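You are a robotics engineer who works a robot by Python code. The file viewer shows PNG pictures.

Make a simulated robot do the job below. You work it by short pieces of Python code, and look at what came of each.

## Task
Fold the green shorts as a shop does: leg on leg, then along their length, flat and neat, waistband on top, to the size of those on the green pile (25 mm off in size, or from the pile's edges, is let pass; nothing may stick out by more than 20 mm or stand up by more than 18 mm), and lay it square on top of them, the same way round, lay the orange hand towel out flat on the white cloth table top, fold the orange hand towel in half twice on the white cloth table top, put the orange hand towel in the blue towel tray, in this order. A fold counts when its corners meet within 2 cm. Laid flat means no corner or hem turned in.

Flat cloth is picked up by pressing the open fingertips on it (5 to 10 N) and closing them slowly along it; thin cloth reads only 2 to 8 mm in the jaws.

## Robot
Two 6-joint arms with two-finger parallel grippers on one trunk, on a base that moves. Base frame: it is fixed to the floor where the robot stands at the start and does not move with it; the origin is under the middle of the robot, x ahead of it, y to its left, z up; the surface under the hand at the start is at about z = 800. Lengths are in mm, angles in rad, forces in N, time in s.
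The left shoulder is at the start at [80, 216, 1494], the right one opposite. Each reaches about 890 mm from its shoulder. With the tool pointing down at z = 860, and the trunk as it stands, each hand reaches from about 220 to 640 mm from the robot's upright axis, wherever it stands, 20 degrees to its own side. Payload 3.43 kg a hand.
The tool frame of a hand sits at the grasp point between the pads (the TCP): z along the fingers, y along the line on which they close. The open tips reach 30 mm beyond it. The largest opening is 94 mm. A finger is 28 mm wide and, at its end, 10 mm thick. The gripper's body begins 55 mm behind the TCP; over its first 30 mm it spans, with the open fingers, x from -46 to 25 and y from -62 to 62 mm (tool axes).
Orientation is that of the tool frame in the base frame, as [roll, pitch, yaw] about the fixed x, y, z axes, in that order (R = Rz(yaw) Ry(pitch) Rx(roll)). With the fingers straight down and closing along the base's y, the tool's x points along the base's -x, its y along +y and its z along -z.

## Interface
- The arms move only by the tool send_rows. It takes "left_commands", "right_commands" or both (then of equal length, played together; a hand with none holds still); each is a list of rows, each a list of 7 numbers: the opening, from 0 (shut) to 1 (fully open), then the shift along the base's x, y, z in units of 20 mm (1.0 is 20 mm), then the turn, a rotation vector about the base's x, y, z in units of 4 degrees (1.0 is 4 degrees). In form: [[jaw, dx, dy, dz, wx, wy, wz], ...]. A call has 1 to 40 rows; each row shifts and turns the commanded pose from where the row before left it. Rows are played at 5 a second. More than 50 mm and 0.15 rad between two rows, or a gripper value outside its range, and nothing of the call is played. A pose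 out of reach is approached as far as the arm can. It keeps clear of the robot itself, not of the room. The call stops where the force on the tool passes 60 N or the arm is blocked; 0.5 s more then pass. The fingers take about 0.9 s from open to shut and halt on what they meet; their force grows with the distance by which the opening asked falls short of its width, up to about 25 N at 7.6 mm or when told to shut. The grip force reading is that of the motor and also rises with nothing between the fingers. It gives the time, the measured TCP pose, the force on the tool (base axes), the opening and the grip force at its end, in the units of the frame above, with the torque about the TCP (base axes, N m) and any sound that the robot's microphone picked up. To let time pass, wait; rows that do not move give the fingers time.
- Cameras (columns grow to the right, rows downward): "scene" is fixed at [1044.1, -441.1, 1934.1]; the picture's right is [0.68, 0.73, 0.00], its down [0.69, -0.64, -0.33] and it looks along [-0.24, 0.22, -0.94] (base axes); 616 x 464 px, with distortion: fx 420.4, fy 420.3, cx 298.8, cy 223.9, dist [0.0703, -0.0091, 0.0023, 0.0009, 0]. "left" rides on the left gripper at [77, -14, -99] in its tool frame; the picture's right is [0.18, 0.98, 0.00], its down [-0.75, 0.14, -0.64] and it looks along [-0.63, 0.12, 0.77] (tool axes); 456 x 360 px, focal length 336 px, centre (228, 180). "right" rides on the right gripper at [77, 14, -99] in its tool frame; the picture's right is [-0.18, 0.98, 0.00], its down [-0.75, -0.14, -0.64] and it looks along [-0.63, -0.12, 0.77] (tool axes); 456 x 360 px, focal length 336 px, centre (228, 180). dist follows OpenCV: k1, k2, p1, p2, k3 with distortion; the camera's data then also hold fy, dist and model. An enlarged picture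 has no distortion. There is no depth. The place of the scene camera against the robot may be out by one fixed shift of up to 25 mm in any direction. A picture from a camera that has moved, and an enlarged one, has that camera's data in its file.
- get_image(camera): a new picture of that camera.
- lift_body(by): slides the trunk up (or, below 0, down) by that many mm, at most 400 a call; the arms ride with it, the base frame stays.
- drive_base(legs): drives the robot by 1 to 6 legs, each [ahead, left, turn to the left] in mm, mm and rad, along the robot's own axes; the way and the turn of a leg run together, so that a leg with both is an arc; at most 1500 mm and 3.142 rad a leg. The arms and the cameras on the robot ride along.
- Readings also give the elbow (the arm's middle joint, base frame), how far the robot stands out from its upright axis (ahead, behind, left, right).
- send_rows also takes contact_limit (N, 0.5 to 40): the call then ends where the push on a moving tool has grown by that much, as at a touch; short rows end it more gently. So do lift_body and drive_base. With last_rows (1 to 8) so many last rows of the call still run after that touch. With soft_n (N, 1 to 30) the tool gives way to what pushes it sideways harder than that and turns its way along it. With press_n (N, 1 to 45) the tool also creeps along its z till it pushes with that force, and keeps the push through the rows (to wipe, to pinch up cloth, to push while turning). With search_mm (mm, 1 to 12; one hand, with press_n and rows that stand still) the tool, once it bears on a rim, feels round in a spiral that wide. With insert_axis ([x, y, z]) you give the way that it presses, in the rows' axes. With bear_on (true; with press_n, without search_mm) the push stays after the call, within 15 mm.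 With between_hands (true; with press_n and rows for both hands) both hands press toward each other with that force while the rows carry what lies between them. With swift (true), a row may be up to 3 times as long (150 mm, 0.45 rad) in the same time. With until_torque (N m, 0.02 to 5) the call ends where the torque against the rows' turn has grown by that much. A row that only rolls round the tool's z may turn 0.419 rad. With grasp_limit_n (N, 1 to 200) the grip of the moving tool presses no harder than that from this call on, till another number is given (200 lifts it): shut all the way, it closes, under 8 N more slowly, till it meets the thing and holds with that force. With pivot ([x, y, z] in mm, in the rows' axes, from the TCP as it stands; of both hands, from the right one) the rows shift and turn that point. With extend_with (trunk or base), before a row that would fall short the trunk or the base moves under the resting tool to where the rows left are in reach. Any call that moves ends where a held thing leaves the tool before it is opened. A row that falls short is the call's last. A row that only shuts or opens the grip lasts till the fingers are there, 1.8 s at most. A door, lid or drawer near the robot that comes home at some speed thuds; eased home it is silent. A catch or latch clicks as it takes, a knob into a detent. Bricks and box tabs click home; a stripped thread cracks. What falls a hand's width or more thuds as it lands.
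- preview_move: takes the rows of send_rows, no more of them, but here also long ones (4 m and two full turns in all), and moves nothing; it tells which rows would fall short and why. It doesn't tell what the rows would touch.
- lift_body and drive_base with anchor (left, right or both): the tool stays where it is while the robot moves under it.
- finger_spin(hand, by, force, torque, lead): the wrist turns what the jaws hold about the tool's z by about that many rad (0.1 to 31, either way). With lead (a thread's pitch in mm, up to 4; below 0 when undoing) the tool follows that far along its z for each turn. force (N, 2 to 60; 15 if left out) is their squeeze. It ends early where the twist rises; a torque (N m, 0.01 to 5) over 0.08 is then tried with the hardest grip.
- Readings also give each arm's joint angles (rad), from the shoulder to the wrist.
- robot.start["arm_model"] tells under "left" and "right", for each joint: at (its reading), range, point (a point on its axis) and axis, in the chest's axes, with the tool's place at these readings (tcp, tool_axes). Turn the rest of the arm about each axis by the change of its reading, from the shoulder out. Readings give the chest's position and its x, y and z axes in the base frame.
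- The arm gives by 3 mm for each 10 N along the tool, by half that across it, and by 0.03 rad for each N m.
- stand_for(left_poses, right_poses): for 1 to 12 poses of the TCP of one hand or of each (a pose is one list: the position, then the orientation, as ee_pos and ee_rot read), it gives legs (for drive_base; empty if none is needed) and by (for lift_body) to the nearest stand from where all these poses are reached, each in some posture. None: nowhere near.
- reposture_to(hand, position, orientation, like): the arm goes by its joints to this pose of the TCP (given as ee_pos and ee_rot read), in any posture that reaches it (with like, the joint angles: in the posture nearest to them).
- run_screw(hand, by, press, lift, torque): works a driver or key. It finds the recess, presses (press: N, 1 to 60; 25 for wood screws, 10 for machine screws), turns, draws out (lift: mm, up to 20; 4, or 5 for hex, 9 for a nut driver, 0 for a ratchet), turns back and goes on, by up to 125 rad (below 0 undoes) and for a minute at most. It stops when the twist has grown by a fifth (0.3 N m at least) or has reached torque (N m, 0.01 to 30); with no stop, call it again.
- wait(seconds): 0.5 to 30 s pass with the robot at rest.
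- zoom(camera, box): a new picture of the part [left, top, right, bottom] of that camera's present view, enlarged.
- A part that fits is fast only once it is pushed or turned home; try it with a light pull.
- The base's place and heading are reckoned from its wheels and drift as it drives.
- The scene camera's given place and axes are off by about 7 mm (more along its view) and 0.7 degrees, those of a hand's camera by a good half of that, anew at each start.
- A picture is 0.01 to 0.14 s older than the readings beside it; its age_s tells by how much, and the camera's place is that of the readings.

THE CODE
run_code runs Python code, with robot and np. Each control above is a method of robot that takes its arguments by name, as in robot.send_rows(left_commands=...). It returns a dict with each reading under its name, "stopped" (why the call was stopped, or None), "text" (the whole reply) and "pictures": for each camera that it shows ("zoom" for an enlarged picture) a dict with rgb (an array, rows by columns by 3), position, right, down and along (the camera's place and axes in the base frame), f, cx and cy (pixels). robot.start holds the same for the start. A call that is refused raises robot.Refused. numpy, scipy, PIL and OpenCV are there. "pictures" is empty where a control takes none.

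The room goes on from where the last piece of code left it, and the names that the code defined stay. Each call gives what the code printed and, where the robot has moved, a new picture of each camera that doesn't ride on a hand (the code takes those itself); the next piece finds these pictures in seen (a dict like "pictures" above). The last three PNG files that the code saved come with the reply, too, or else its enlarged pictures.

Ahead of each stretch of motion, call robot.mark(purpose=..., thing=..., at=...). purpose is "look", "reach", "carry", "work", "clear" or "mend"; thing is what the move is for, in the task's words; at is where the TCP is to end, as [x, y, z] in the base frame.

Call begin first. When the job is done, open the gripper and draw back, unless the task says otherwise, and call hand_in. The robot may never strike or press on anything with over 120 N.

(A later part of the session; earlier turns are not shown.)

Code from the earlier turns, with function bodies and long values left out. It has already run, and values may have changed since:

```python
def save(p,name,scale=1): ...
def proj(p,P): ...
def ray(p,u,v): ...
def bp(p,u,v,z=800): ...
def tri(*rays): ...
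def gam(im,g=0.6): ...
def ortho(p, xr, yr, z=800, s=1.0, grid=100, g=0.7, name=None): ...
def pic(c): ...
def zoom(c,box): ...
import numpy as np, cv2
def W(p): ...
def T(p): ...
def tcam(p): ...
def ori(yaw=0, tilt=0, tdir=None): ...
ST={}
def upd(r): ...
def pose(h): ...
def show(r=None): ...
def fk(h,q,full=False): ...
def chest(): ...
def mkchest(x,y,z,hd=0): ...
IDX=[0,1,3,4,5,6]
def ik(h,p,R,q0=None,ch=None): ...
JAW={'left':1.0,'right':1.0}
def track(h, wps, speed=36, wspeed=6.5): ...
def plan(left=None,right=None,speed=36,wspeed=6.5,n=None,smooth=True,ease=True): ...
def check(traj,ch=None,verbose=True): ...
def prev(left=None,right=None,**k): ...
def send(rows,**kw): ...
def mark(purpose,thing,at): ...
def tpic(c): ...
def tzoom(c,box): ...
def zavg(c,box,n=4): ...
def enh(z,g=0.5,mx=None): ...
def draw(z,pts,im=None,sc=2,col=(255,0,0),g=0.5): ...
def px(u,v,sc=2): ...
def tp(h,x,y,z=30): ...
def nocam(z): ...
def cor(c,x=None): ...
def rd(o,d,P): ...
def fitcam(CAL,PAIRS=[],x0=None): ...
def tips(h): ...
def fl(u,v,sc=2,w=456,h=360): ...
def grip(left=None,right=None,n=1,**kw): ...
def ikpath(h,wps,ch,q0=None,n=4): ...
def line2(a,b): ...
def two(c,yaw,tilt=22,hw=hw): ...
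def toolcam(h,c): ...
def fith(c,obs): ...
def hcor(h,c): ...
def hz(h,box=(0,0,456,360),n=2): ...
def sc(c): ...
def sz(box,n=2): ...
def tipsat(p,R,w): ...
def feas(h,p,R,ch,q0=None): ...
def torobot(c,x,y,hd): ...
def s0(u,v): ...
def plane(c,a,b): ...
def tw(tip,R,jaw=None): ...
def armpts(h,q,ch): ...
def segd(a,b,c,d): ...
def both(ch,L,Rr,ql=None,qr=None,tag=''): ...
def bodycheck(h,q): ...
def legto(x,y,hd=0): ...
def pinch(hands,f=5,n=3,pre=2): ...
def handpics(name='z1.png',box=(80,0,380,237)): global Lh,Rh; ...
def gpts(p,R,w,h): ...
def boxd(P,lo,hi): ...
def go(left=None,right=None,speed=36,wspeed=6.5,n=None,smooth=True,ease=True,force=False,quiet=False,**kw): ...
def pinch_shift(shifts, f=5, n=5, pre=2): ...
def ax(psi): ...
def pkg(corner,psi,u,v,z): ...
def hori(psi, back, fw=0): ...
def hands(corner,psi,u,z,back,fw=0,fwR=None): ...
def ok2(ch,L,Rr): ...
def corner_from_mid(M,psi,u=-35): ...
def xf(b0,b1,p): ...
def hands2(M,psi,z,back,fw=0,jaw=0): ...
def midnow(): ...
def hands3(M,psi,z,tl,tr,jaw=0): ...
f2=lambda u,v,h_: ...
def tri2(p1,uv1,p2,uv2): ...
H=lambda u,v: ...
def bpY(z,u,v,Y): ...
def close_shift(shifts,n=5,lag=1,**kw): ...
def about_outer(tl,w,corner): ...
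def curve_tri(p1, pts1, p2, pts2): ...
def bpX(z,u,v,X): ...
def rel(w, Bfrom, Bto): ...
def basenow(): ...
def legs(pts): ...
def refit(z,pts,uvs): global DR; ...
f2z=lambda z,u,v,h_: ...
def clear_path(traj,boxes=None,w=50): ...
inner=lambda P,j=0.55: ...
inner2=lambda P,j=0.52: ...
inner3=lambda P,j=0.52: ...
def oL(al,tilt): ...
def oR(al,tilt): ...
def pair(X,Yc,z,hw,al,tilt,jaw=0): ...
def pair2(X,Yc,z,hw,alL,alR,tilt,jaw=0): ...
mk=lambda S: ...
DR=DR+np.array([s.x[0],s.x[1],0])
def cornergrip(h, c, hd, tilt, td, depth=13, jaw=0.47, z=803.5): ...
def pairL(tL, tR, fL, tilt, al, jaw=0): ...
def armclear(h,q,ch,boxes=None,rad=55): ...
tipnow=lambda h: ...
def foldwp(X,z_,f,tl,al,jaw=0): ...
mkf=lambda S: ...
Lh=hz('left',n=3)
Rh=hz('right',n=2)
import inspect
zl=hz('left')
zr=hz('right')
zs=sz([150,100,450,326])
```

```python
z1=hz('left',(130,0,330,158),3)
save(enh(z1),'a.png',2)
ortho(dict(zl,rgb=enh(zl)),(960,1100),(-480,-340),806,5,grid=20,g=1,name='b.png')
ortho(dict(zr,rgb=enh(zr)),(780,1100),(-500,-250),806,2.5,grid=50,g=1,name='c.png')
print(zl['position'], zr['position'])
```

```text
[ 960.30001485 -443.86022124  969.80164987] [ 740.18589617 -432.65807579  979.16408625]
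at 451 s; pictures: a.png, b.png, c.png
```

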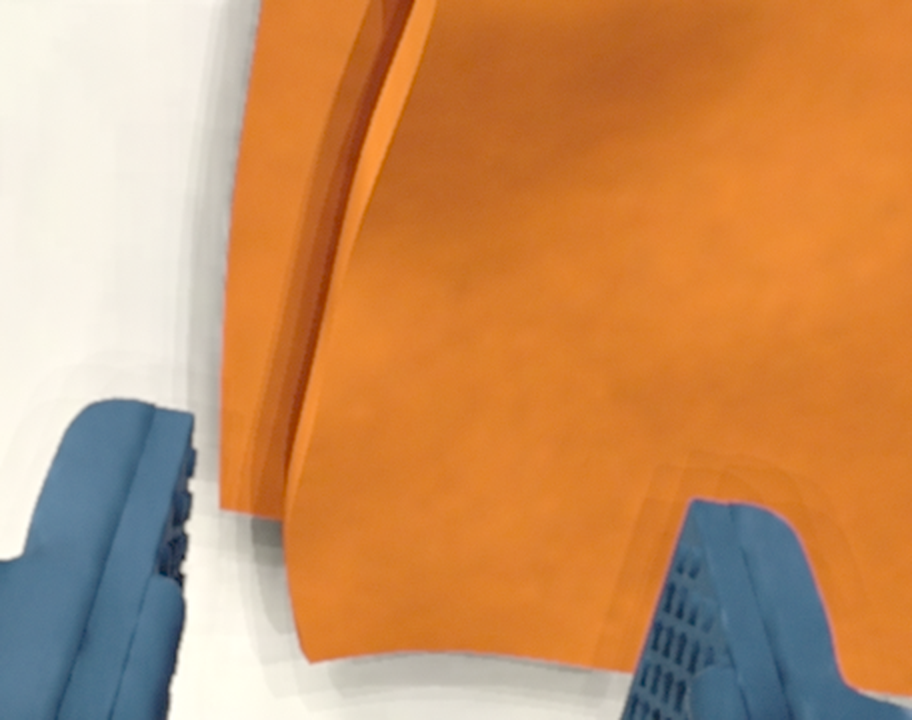

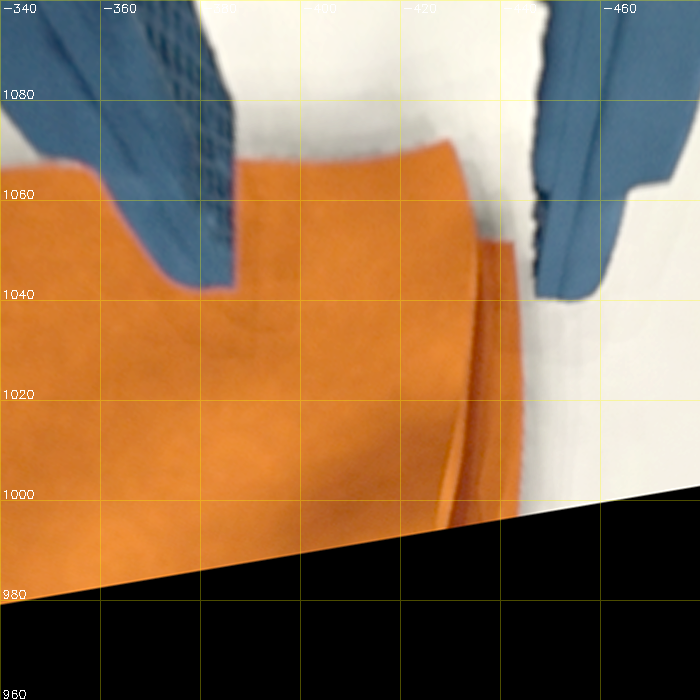

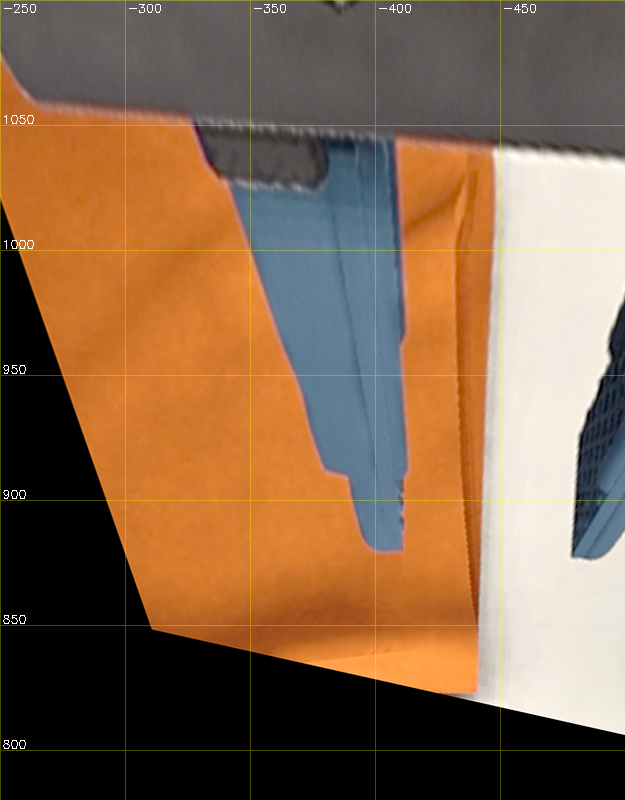

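```python
ch=chest(); ql=np.array(ST['left_joints']) if 'left_joints' in ST else None
print([k for k in ST.keys()])
```

```text
['stopped', 'time', 'left_ee_pos', 'left_ee_rot', 'left_ft_force', 'left_wrist_torque', 'left_grip_width', 'left_finger_force', 'left_joint angles', 'left_elbow', 'right_ee_pos', 'right_ee_rot', 'right_ft_force', 'right_wrist_torque', 'right_grip_width', 'right_finger_force', 'right_joint angles', 'right_elbow', 'trunk travel left (down, up)', 'robot x, y, heading', 'stands out', 'chest position', 'chest axes', 'arm_model', "right joints allow a turn about the tool's z of", "left joints allow a turn about the tool's z of", 'left_mean force', 'right_mean force', 'stopped in row 8 (right hand)', 'stopped in row 5 (left hand)', 'left hand out of reach, approached as far as the arm can', 'stopped in row 4 (left hand)', 'right hand out of reach, approached as far as the arm can']
at 451 s; pictures: none, as the robot has not moved
```

```python
ch=chest(); ql=np.array(ST['left_joint angles']); qr=np.array(ST['right_joint angles'])
PR=pose('right')
for tag,tip,R in [('pinch',(1042,-424.5,807),ori(0,5,90)),('closed',(1042,-405,808),ori(0,5,90)),('lift',(1015,-405,890),ori(0,15,90)),('lay20',(1025,-414,816),ori(0,20,90)),('lay30',(1025,-414,816),ori(0,30,90)),('lay40',(1025,-414,816),ori(0,40,90))]:
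    w=tw(tip,R)
    ql2,_=both(ch,(w[0],w[1]),PR,ql,qr,tag)
print(len(ql), IDX)
```

```text
pinch L 0 [ 0.11  0.88  0.63 -0.08 -1.55  0.47] R 0 [-0.72  0.58  1.36  0.02 -1.7   0.15] gap 117 elbow z 1098 1016
closed L 0 [ 0.14  0.83  0.73 -0.08 -1.6   0.43] R 0 [-0.72  0.58  1.36  0.02 -1.7   0.15] gap 126 elbow z 1082 1016
lift L 0 [ 0.06  0.81  1.01 -0.24 -1.94  0.44] R 0 [-0.72  0.58  1.36  0.02 -1.7   0.15] gap 98 elbow z 1075 1016
lay20 L 0 [ 0.03  0.97  0.44 -0.3  -1.59  0.57] R 0 [-0.72  0.58  1.36  0.02 -1.7   0.15] gap 87 elbow z 1125 1016
lay30 L 15 [-0.02  1.06  0.22 -0.42 -1.54  0.65] R 0 [-0.72  0.58  1.36  0.02 -1.7   0.15] gap 72 elbow z 1154 1016
lay40 L 34 [-0.06  1.04  0.22 -0.54 -1.58  0.69] R 0 [-0.72  0.58  1.36  0.02 -1.7   0.15] gap 53 elbow z 1148 1016
7 [0, 1, 3, 4, 5, 6]
at 451 s; pictures: none, as the robot has not moved
```

```python
mark('mend','orange hand towel: top layer at the far right corner',(1042,-427,837))
r=go(left=[tw((1042,-424.5,819),ori(0,5,90),0.40)],speed=20)
zl=hz('left',(100,0,380,221),3)
im=draw(zl,tips('left'))
save(im,'a.png')
ortho(dict(zl,rgb=enh(zl)),(1000,1090),(-470,-380),806,7,grid=10,g=1,name='b.png')
print(ST['left_grip_width'],tipnow('left'))
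```

```text
left [1041.7 -426.4  849.5] z [-0.    0.09 -1.  ] yaw -0.1 w 37.2 gf 0.1 F [ 0.8 -0.5 -0.1] q [0.112, 0.867, 0.0, 0.702, -0.077, -1.609, 0.459]
right [ 836.4 -441.5  897.5] z [ 0.24  0.05 -0.97] yaw 0.2 w 44.0 gf 0.0 F [ 0.2  0.6 -0.1] q [-0.719, 0.578, 0.0, 1.36, 0.019, -1.695, 0.152]
base [ 307. -305.] -32.4 chest z 1298.6 t 452.0
37.2 [1041.65719564 -423.69807963  819.61778736]
at 452 s; pictures: scene, a.png, b.png
```

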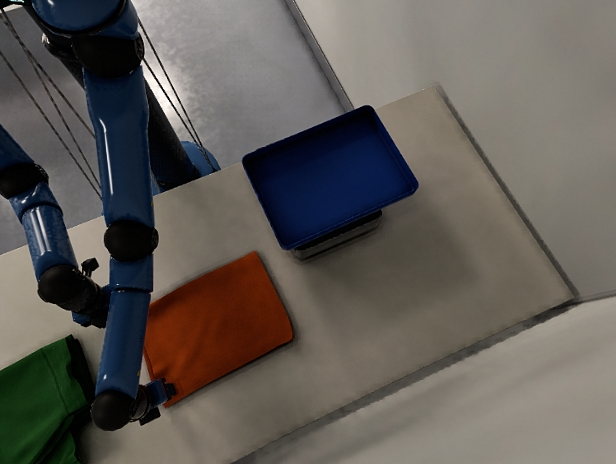

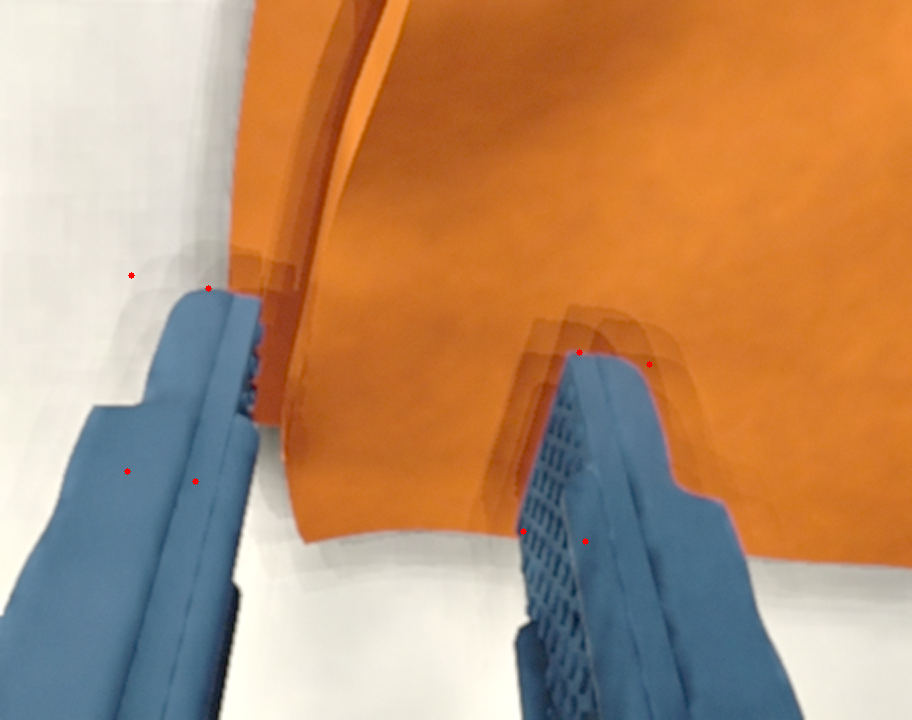

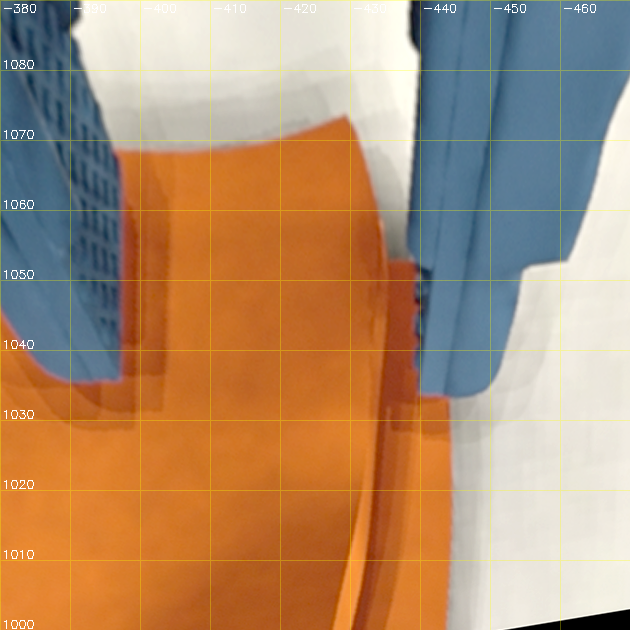

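```python
r=go(left=[tw((1042,-424.8,805.5),ori(0,5,90),0.40)],speed=3,smooth=False,ease=False,contact_limit=1.5)
print(tipnow('left'))
zl=hz('left',(100,0,380,221),3)
save(enh(zl),'a.png',2)
```

```text
left [1042.3 -429.5  836.1] z [-0.    0.09 -1.  ] yaw -0.1 w 37.2 gf 0.0 F [ 0.3 -0.1  1.4] q [0.106, 0.892, 0.0, 0.609, -0.077, -1.543, 0.468]
right [ 836.4 -441.5  897.6] z [ 0.24  0.05 -0.97] yaw 0.2 w 44.0 gf 0.1 F [0.2 0.5 0. ] q [-0.719, 0.578, 0.0, 1.36, 0.019, -1.693, 0.152]
base [ 307. -305.] -32.4 chest z 1298.7 t 453.4
[1042.14700269 -426.88987475  806.21802642]
at 453 s; pictures: scene, a.png
```

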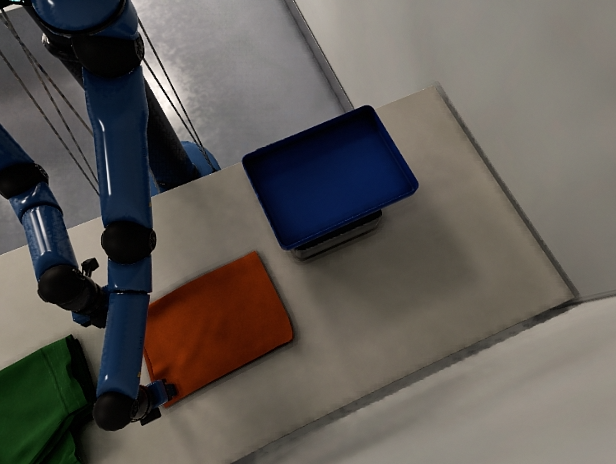

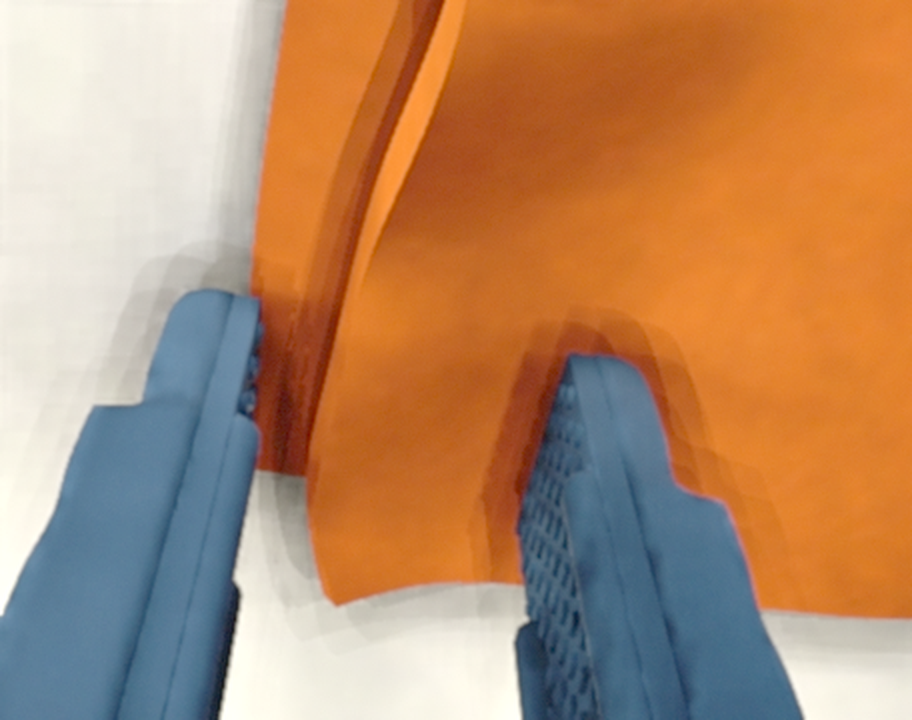

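```python
print(r['text'][:1500])
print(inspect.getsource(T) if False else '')
tq=np.array(ST['left_wrist_torque']); print(T(tq)-T(np.zeros(3)))
```

```text
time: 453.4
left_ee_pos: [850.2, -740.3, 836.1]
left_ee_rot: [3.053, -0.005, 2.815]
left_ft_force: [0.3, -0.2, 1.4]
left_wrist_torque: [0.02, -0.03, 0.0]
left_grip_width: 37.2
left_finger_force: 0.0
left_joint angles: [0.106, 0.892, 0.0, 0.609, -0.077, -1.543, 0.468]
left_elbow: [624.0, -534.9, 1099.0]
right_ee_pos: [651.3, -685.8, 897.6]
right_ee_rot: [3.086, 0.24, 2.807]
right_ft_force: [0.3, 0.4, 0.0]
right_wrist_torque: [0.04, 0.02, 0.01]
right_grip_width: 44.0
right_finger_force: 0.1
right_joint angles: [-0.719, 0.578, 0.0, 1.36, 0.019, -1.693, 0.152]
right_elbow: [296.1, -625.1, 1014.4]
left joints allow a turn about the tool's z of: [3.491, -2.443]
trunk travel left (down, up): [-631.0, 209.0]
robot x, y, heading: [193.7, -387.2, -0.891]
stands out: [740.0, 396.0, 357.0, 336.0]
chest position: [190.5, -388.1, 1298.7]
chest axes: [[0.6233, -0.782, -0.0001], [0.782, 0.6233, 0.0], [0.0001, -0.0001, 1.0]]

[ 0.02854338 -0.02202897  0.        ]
at 453 s; pictures: none, as the robot has not moved
```

```python
def vrow(j,d=(0,0,0),w=(0,0,0)):
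    d=(W(np.array(d,float))-W(np.zeros(3)))/20; w=(W(np.array(w,float))-W(np.zeros(3)))/4
    return [float(j),*map(float,d),*map(float,w)]
mark('mend','orange hand towel: pinch the top layer',(1042,-410,837))
n=6; rows=[vrow(0.40,(0,0.8,0.3),(-1.5,0,0))]
js=[0.40*(1-(i+1)/n) for i in range(n)]+[0.0]
ds=[(0,0,0)]+[(0,17.5/n,0)]*n
rows+=[vrow(j,d) for j,d in zip(js,ds)]
r=send({'left_commands':rows}); show(r); print(JAW,tipnow('left'))
zl=hz('left',(100,0,380,221),3)
save(enh(zl),'a.png',2)
```

```text
left [1041.8 -411.8  837.5] z [ 0.    0.06 -1.  ] yaw -0.1 w 3.6 gf 24.6 F [-0.1 -1.1  2.9] q [0.138, 0.824, 0.0, 0.744, -0.058, -1.592, 0.433]
right [ 836.9 -442.7  896.5] z [ 0.24  0.05 -0.97] yaw 0.2 w 44.0 gf 0.0 F [-0.6 -0.3 -0.4] q [-0.719, 0.578, 0.0, 1.36, 0.019, -1.693, 0.152]
base [ 307. -305.] -32.4 chest z 1300.0 t 455.6
{'left': 0.0, 'right': 0.47} [1041.84602921 -409.89763916  807.5588083 ]
at 456 s; pictures: scene, a.png
```

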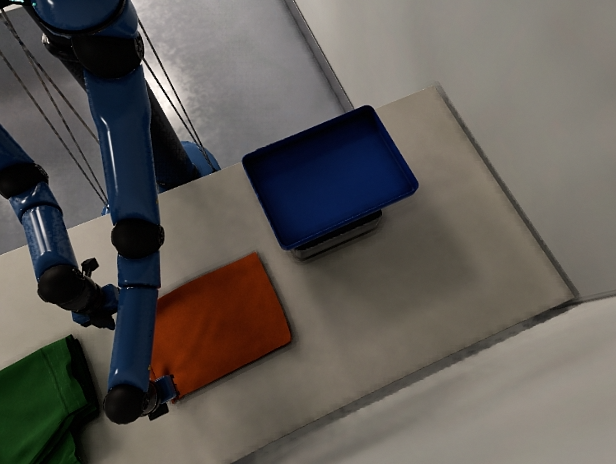

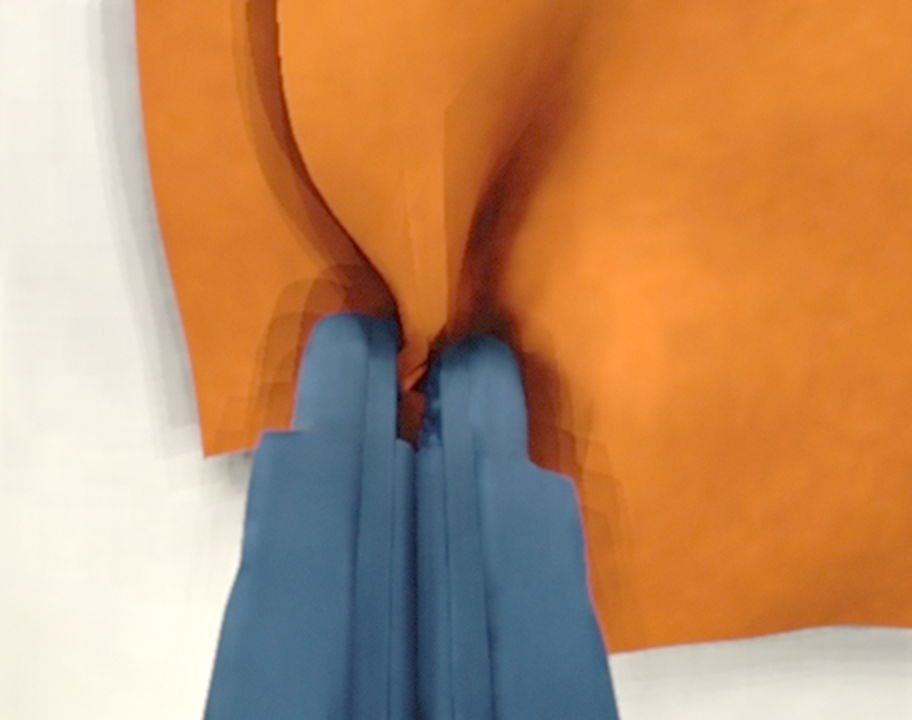

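```python
print('bottom corner',bp(zl,204/2,457/2,802), 'edge', bp(zl,137/2,5/2,802), bp(zl,165/2,230/2,802))
print('top far edge',bp(zl,612/2,653/2,806), bp(zl,880/2,626/2,806))
print('top side edge',bp(zl,278/2,5/2,810), bp(zl,300/2,160/2,810), bp(zl,385/2,275/2,810))
zf=hz('left')
ortho(dict(zf,rgb=enh(zf)),(1000,1100),(-470,-330),804,5,grid=20,g=1,name='a.png')
zr=hz('right')
ortho(dict(zr,rgb=enh(zr)),(780,1100),(-500,-250),804,2.5,grid=50,g=1,name='b.png')
zs=sz([130,240,330,390],3)
ortho(dict(zs,rgb=enh(zs)),(780,1120),(-480,-40),806,2,grid=50,g=1,name='c.png')
```

```text
bottom corner [1054.40431905 -432.25554666  802.        ] edge [ 999.94208488 -442.29929128  802.        ] [1023.36887418 -438.60462222  802.        ]
top far edge [1079.42713979 -367.25421147  806.        ] [1068.34597124 -326.59564681  806.        ]
top side edge [ 995.63546299 -428.0779126   810.        ] [1009.97608003 -424.28047966  810.        ] [1021.22958777 -413.31159932  810.        ]
at 456 s; pictures: a.png, b.png, c.png
```

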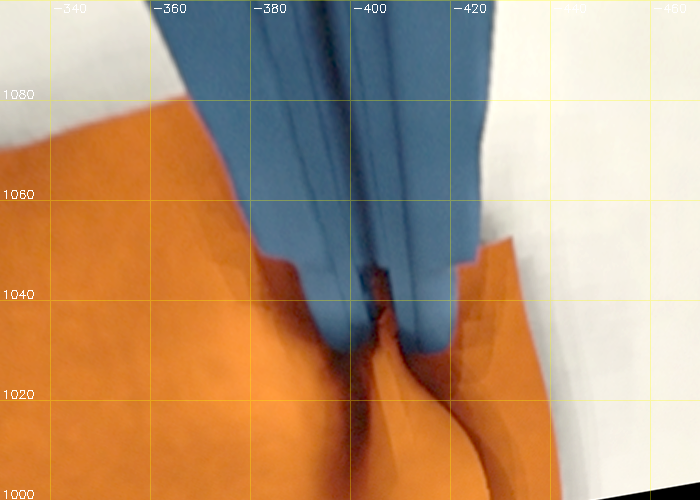

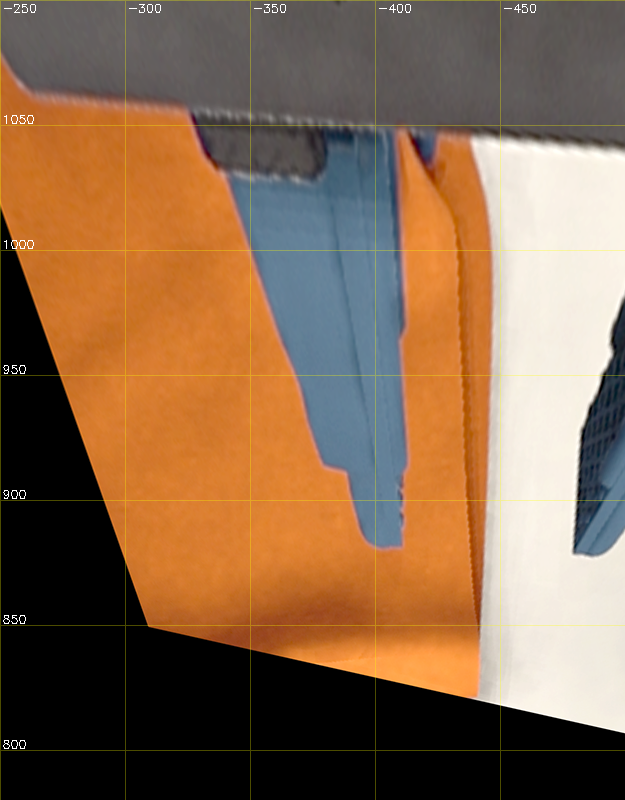

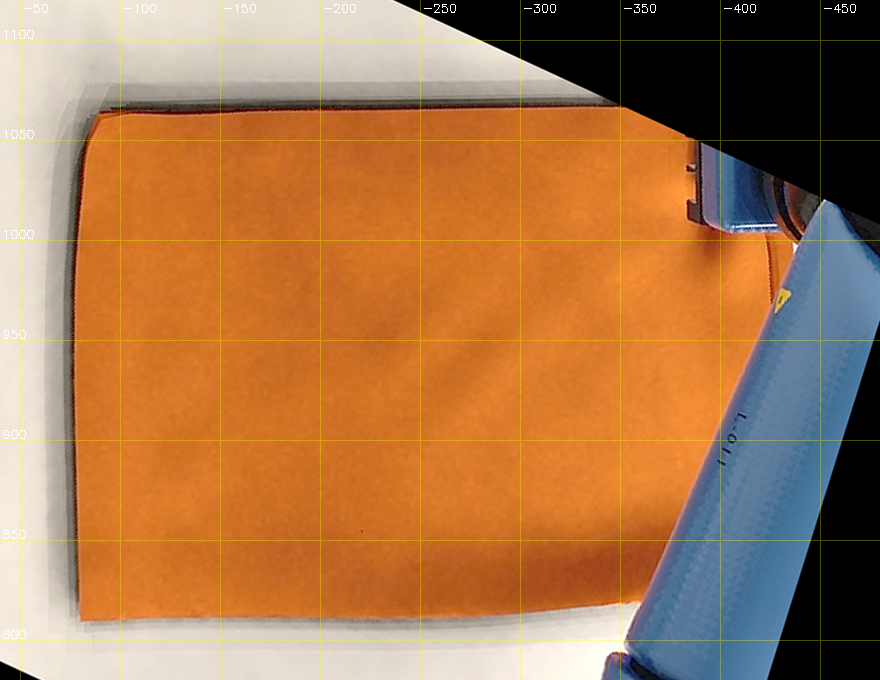

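```python
mark('mend','orange hand towel: lift the top layer',(1005,-402,930))
r=go(left=[tw((1036,-408,835),ori(0,4,90),0),tw((1005,-398,900),ori(0,8,90),0)],speed=22)
zl=hz('left'); save(enh(zl),'a.png',1.5)
zr=hz('right'); save(enh(zr),'b.png',1.5)
zs=sz([110,240,330,430],3); save(enh(zs),'c.png',1.5)
```

```text
left [1004.7 -401.2  927.8] z [-0.    0.13 -0.99] yaw 0.2 w 3.6 gf 24.9 F [-0.4  0.1  0.5] q [0.105, 0.726, 0.0, 1.211, -0.131, -1.995, 0.419]
right [ 837.1 -442.4  896.5] z [ 0.24  0.05 -0.97] yaw 0.2 w 44.0 gf 0.0 F [0.8 0.3 0.1] q [-0.719, 0.579, 0.0, 1.36, 0.019, -1.695, 0.152]
base [ 307. -305.] -32.4 chest z 1300.0 t 457.3
at 458 s; pictures: scene, a.png, b.png, c.png
```

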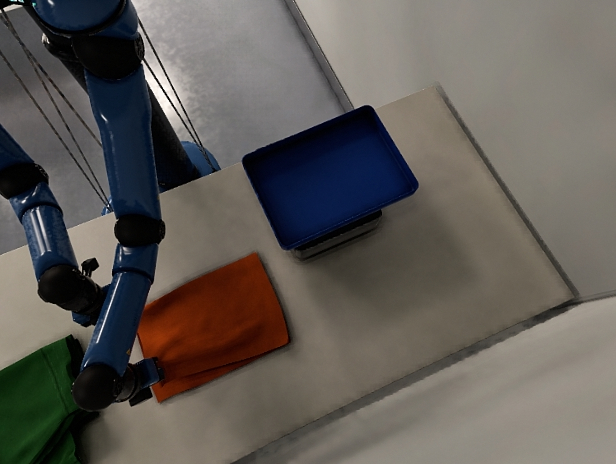

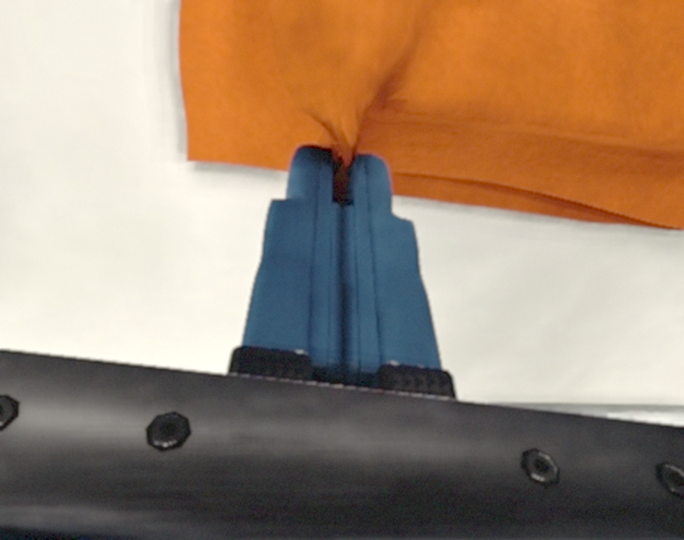

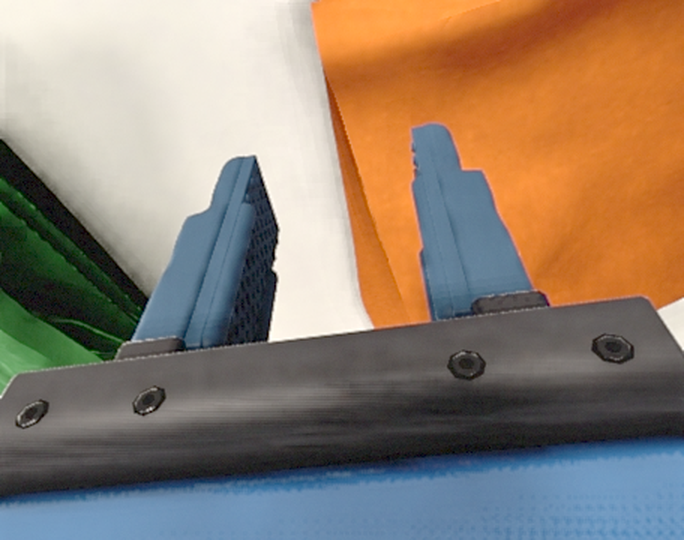

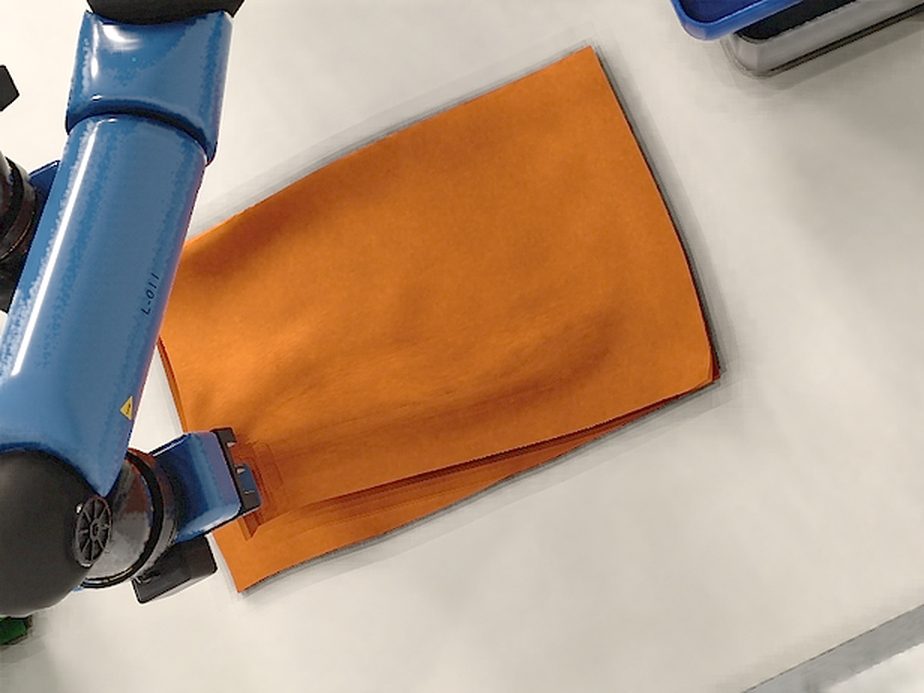

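```python
print('bottom corner',bp(zl,188/1.5,160/1.5,802),'edge',bp(zl,181/1.5,3/1.5,802), 'far edge',bp(zl,285/1.5,169/1.5,802),bp(zl,400/1.5,196/1.5,802),bp(zl,560/1.5,219/1.5,802),bp(zl,680/1.5,230/1.5,802))
print('scene: bottom corner',bp(zs,239/1.5,592/1.5,802),'left corners',bp(zs,720/1.5,375/1.5,802),bp(zs,710/1.5,380/1.5,806),'fold left',bp(zs,592/1.5,46/1.5,804))
ortho(dict(zs,rgb=enh(zs)),(780,1120),(-480,-40),803,2,grid=50,g=1,name='c.png')
ortho(dict(zr,rgb=enh(zr)),(780,1100),(-500,-250),804,2.5,grid=50,g=1,name='b.png')
```

```text
bottom corner [1052.618297   -441.97956764  802.        ] edge [ 986.44138061 -444.23215568  802.        ] far edge [1052.19853085 -397.25006318  802.        ] [1061.12227671 -336.53060139  802.        ] [1066.30895111 -239.27478067  802.        ] [1066.45110775 -156.5004181   802.        ]
scene: bottom corner [1056.07100265 -435.61656084  802.        ] left corners [1063.49413114  -89.99739634  802.        ] [1063.88884307  -97.60903805  806.        ] fold left [811.14767143 -78.77156218 804.        ]
at 458 s; pictures: c.png, b.png
```

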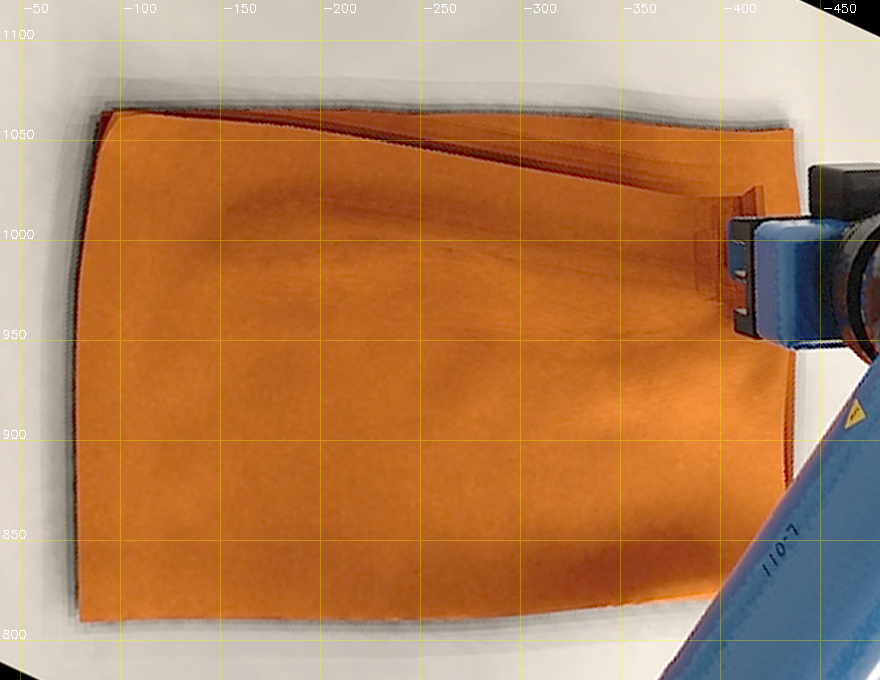

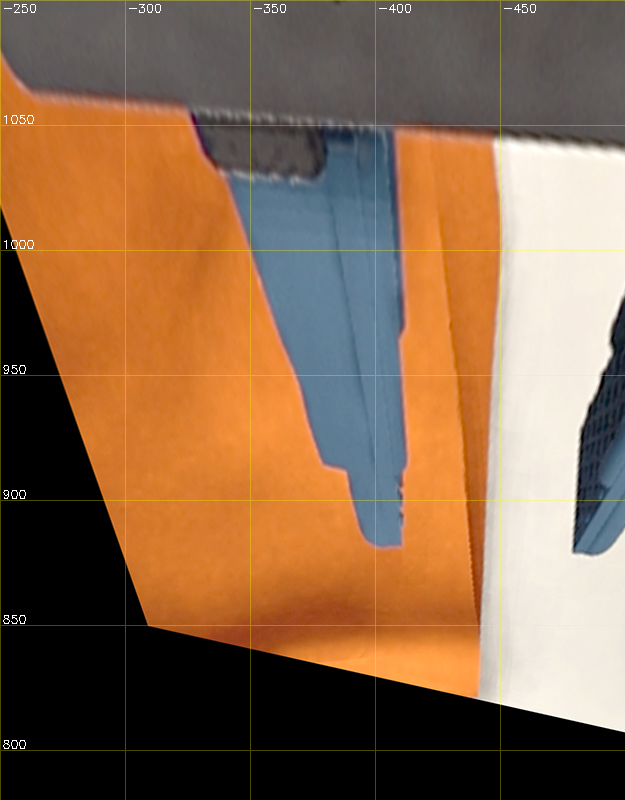

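```python
mark('mend','orange hand towel: re-lay the top layer',(1008,-422,852))
r=go(left=[tw((1000,-408,858),ori(0,8,90),0),tw((1008,-418,822),ori(0,8,90),0)],speed=16)
zl=hz('left'); save(enh(zl),'a.png',1.5)
zr=hz('right'); save(enh(zr),'b.png',1.5)
zs=sz([110,240,330,430],3); ortho(dict(zs,rgb=enh(zs)),(780,1120),(-480,-40),803,2,grid=50,g=1,name='c.png')
```

```text
left [1009.8 -420.1  852.9] z [-0.    0.14 -0.99] yaw -0.4 w 3.6 gf 24.9 F [-0.7 -0.2  0.4] q [0.077, 0.74, 0.0, 0.948, -0.127, -1.754, 0.471]
right [ 837.2 -442.5  896.3] z [ 0.24  0.05 -0.97] yaw 0.2 w 44.0 gf 0.1 F [-0.3 -0.4 -0.2] q [-0.719, 0.578, 0.0, 1.36, 0.019, -1.695, 0.154]
base [ 307. -305.] -32.4 chest z 1300.0 t 459.3
at 459 s; pictures: scene, a.png, b.png, c.png
```

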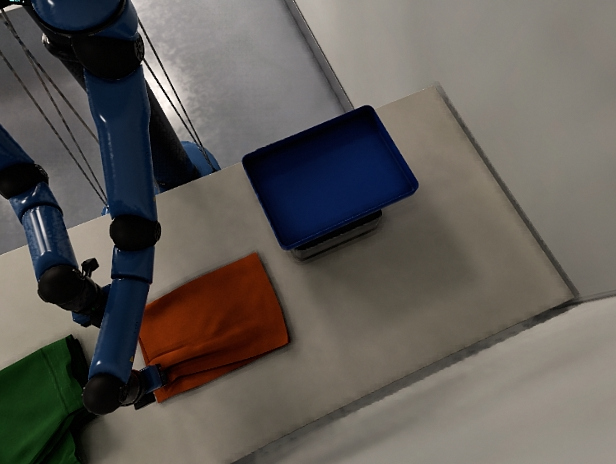

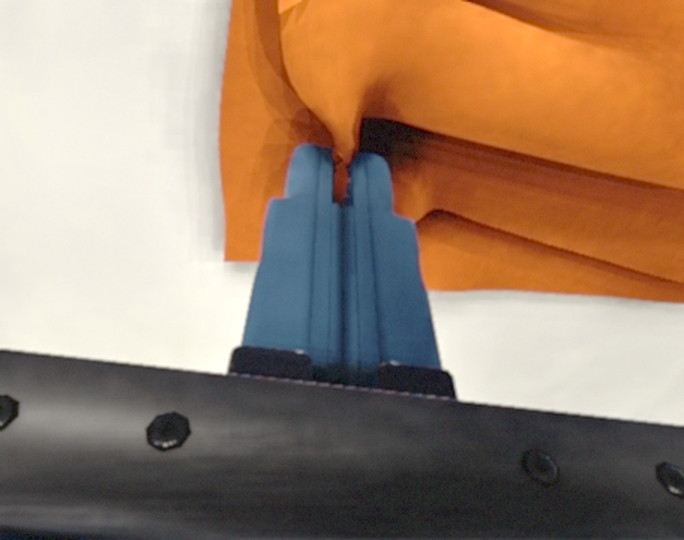

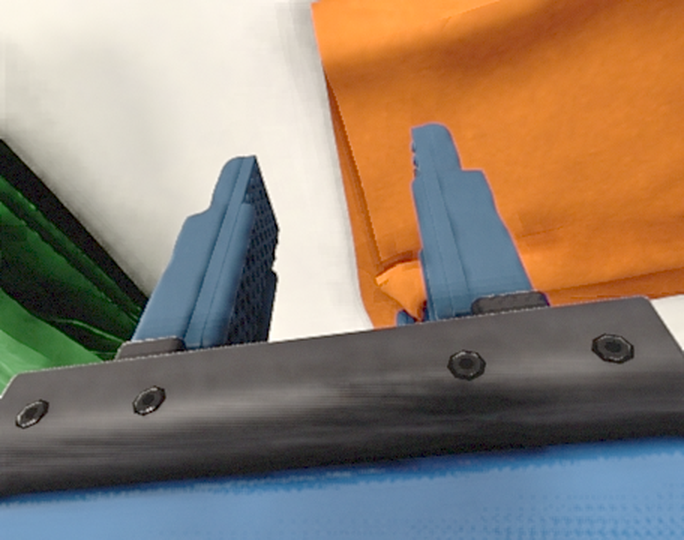

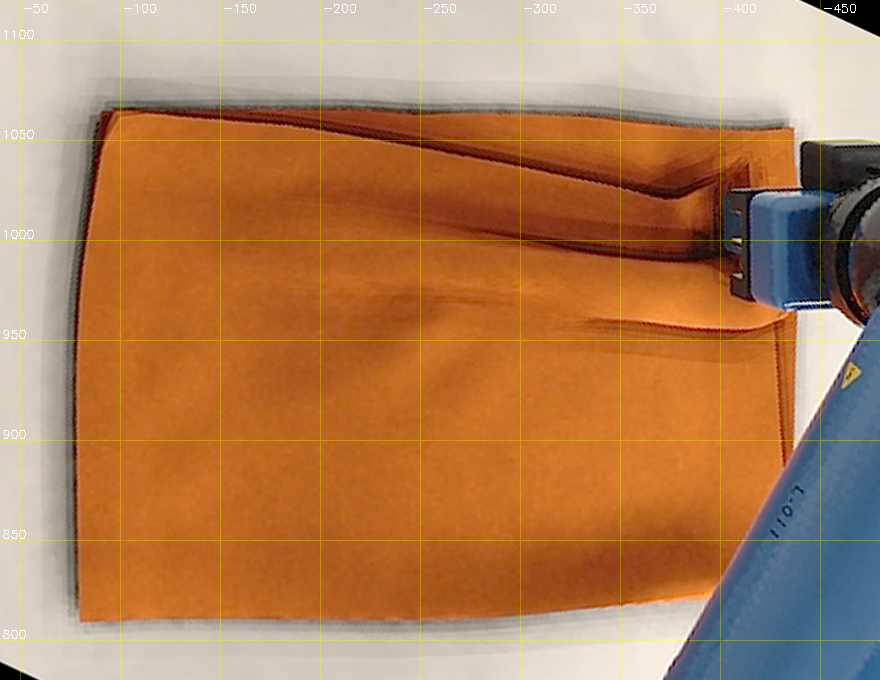

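```python
ch=chest(); ql=np.array(ST['left_joint angles']); qr=np.array(ST['right_joint angles'])
L=tw((1026,-420,808),ori(0,4,90))
both(ch,pose('left'),pose('right'),ql,qr,'now')
for lean in (0,4,8):
  for X in (850,820):
    w=tw((X,-404,813),ori(0,lean,0))
    both(ch,L[:2],w[:2],ql,qr,f'lean{lean} X{X}')
    camL=L[0]+L[1]@np.array([77,-14,-99]); loc=w[1].T@(camL-w[0]); print('   left camera in right tool frame',loc.round())
camL=pose('left')[0]+pose('left')[1]@np.array([77,-14,-99]); print((pose('right')[1].T@(camL-pose('right')[0])).round())
z2=hz('right',(190,0,390,158),3); save(enh(z2),'a.png',2)
```

```text
now L 0 [ 0.08  0.74  0.94 -0.13 -1.75  0.47] R 0 [-0.72  0.58  1.36  0.02 -1.69  0.15] gap 101 elbow z 1057 1016
lean0 X850 L 0 [ 0.11  0.78  0.83 -0.06 -1.64  0.46] R 0 [-0.78  0.81  0.78 -0.   -1.59  0.21] gap 50 elbow z 1068 1079
   left camera in right tool frame [-99. -39. -93.]
lean0 X820 L 0 [ 0.11  0.78  0.83 -0.06 -1.64  0.46] R 0 [-0.79  0.69  1.01 -0.   -1.7   0.22] gap 64 elbow z 1068 1043
   left camera in right tool frame [-129.  -39.  -93.]
lean4 X850 L 0 [ 0.11  0.78  0.83 -0.06 -1.64  0.46] R 0 [-0.79  0.74  0.91 -0.02 -1.59  0.22] gap 59 elbow z 1068 1058
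   left camera in right tool frame [-107.  -39.  -86.]
lean4 X820 L 0 [ 0.11  0.78  0.83 -0.06 -1.64  0.46] R 0 [-0.8   0.63  1.12 -0.02 -1.68  0.23] gap 72 elbow z 1068 1029
   left camera in right tool frame [-137.  -39.  -83.]
lean8 X850 L 0 [ 0.11  0.78  0.83 -0.06 -1.64  0.46] R 0 [-0.8   0.68  1.03 -0.03 -1.57  0.22] gap 66 elbow z 1068 1041
   left camera in right tool frame [-115.  -39.  -78.]
lean8 X820 L 0 [ 0.11  0.78  0.83 -0.06 -1.64  0.46] R 0 [-0.81  0.57  1.21 -0.03 -1.64  0.23] gap 79 elbow z 1068 1016
   left camera in right tool frame [-145.  -39.  -74.]
[-105.   -3.  -29.]
at 459 s; pictures: a.png
```

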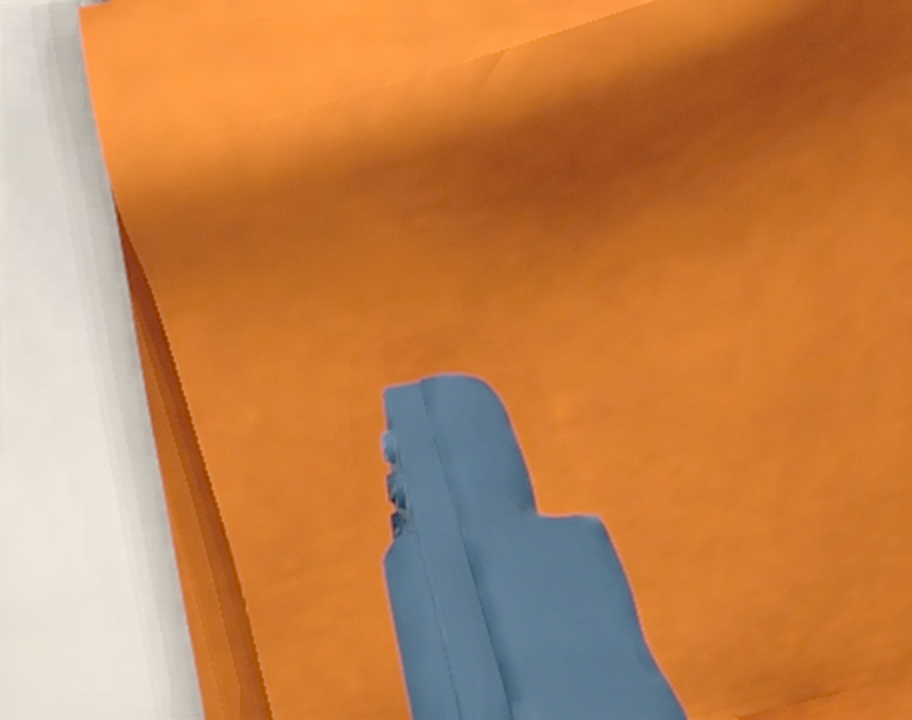

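```python
mark('mend','orange hand towel: pin the right corners together',(1026,-422,838))
r=go(left=[tw((1024,-420,821),ori(0,4,90),0),tw((1026,-420,812),ori(0,3,90),0)],right=[tw((843,-410,852),ori(0,11,0),0.47),tw((843,-404,836),ori(0,10,0),0.47)],speed=14,quiet=True)
r=go(left=[tw((1026,-420,805.5),ori(0,3,90),0)],speed=2.5,smooth=False,ease=False,contact_limit=2.0)
print(tipnow('left'),tipnow('right'))
zl=hz('left'); save(enh(zl),'a.png',1.5)
zr=hz('right'); save(enh(zr),'b.png',1.5)
zs=sz([110,240,330,430],3); ortho(dict(zs,rgb=enh(zs)),(780,1120),(-480,-40),803,2,grid=50,g=1,name='c.png')
```

```text
left n 6 maxerr 0.0 at 0 qend [ 0.12  0.77  0.    0.86 -0.05 -1.65  0.45] maxdq 0.02
right n 6 maxerr 0.0 at 0 qend [-0.8   0.63  0.    1.18 -0.04 -1.64  0.22] maxdq 0.04
Traceback (most recent call last):
  File "code229", line 2, in <module>
    r=go(left=[tw((1024,-420,821),ori(0,4,90),0),tw((1026,-420,812),ori(0,3,90),0)],right=[tw((843,-410,852),ori(0,11,0),0.47),tw((843,-404,836),ori(0,10,0),0.47)],speed=14,quiet=True)
  File "code73", line 7, in go
    check(traj); raise RuntimeError('nothing moved: '+t[:700])
                 ^^^^^^^^^^^^^^^^^^^^^^^^^^^^^^^^^^^^^^^^^^^^^
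RuntimeError: nothing moved: right hand would fall short: row 4, 5 (row 4: the arm would meet the other arm; short by 9.0 mm and 0.017 rad; the last pose is in reach with the trunk moved by 100.0 mm; with extend_with the robot looks for a place from which the rows are in reach)
at 459 s; pictures: scene
```

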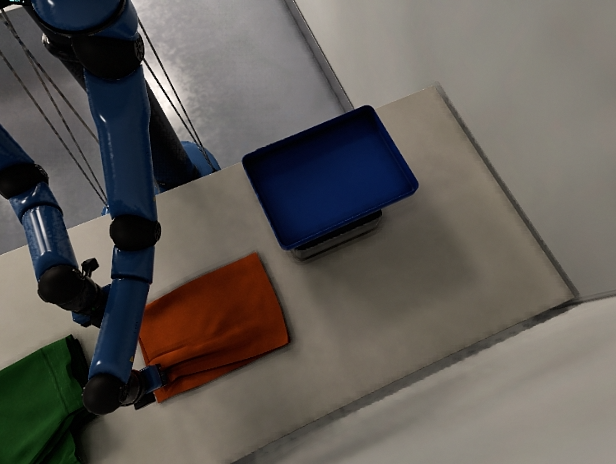

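```python
def tryp(L,Rr,speed=14):
    rows,traj=plan(L,Rr,speed,6.5,None,True,True)
    t=robot.preview_move(**rows)['text']; return t[:150]
for lt in (3,0):
  for lean,td,Y in ((13,0,-408),(14,15,-408),(16,0,-408),(12,25,-410)):
    L=[tw((1024,-420,821),ori(0,lt,90),0),tw((1026,-420,807),ori(0,lt,90),0)]
    Rr=[tw((843,Y-4,845),ori(0,lean,td),0.42),tw((845,Y,815),ori(0,lean,td),0.42)]
    print(lt,lean,td,Y,tryp(L,Rr)); both(ch,L[-1][:2],Rr[-1][:2],ql,qr)
```

```text
3 13 0 -408 right hand would fall short: row 4, 5 (row 4: the arm would meet the other arm; short by 6.0 mm and 0.0 rad; the last pose is in reach with the trunk 
 L 0 [ 0.12  0.77  0.84 -0.05 -1.64  0.45] R 0 [-0.8   0.59  1.18 -0.05 -1.54  0.22] gap 84 elbow z 1066 1019
3 14 15 -408 every row is in reach
 L 0 [ 0.12  0.77  0.84 -0.05 -1.64  0.45] R 0 [-0.77  0.57  1.21  0.01 -1.53  0.2 ] gap 97 elbow z 1066 1015
3 16 0 -408 right hand would fall short: row 5 (row 5: the arm would meet the other arm; short by 7.0 mm and 0.0 rad; the last pose is in reach with the trunk mov
 L 0 [ 0.12  0.77  0.84 -0.05 -1.64  0.45] R 0 [-0.8   0.55  1.24 -0.06 -1.51  0.23] gap 89 elbow z 1066 1010
3 12 25 -410 every row is in reach
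 L 0 [ 0.12  0.77  0.84 -0.05 -1.64  0.45] R 0 [-0.75  0.6   1.16  0.05 -1.56  0.19] gap 99 elbow z 1066 1022
0 13 0 -408 every row is in reach
 L 0 [ 0.13  0.75  0.89 -0.   -1.63  0.44] R 0 [-0.8   0.59  1.18 -0.05 -1.54  0.22] gap 90 elbow z 1059 1019
0 14 15 -408 every row is in reach
 L 0 [ 0.13  0.75  0.89 -0.   -1.63  0.44] R 0 [-0.77  0.57  1.21  0.01 -1.53  0.2 ] gap 104 elbow z 1059 1015
0 16 0 -408 every row is in reach
 L 0 [ 0.13  0.75  0.89 -0.   -1.63  0.44] R 0 [-0.8   0.55  1.24 -0.06 -1.51  0.23] gap 95 elbow z 1059 1010
0 12 25 -410 every row is in reach
 L 0 [ 0.13  0.75  0.89 -0.   -1.63  0.44] R 0 [-0.75  0.6   1.16  0.05 -1.56  0.19] gap 106 elbow z 1059 1022
at 459 s; pictures: scene
```

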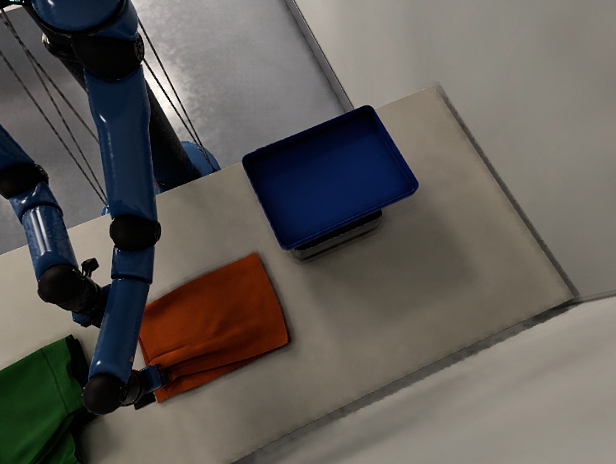

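```python
mark('mend','orange hand towel: pin the right corners together',(1026,-420,838))
RS=ori(0,11,15)
r=go(left=[tw((1024,-420,821),ori(0,2,90),0),tw((1026,-420,812),ori(0,0),0)],right=[tw((843,-414,852),RS,0.44),tw((843,-408,836),RS,0.44)],speed=14,quiet=True)
r=go(left=[tw((1026,-420,805.5),ori(0,0),0)],speed=2.5,smooth=False,ease=False,contact_limit=2.0)
print(tipnow('left'),tipnow('right'))
zl=hz('left'); save(enh(zl),'a.png',1.5)
zr=hz('right'); save(enh(zr),'b.png',1.5)
zs=sz([110,240,330,430],3); ortho(dict(zs,rgb=enh(zs)),(780,1120),(-480,-40),803,2,grid=50,g=1,name='c.png')
```

```text
STOPPED: stopped in row 4 (left hand): the force on the tool changed by as much as was asked; the commanded pose now lies on the row's line, as far along as the tool got
left [1023.7 -421.9  837.9] z [ 0. -0. -1.] yaw 0.3 w 3.4 gf 25.2 F [ 0.7 -0.7  1.6] q [0.133, 0.74, 0.0, 0.909, 0.0, -1.646, 0.443]
right [ 839.1 -409.6  864.5] z [ 0.18  0.05 -0.98] yaw 0.1 w 41.2 gf 0.0 F [ 0.5 -0.3 -0.8] q [-0.775, 0.616, 0.0, 1.201, 0.012, -1.627, 0.208]
base [ 307. -305.] -32.4 chest z 1300.0 t 462.1
[1023.76073487 -421.94556438  807.90017305] [ 844.60005975 -408.02927657  835.04172229]
at 462 s; pictures: scene, a.png, b.png, c.png
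```

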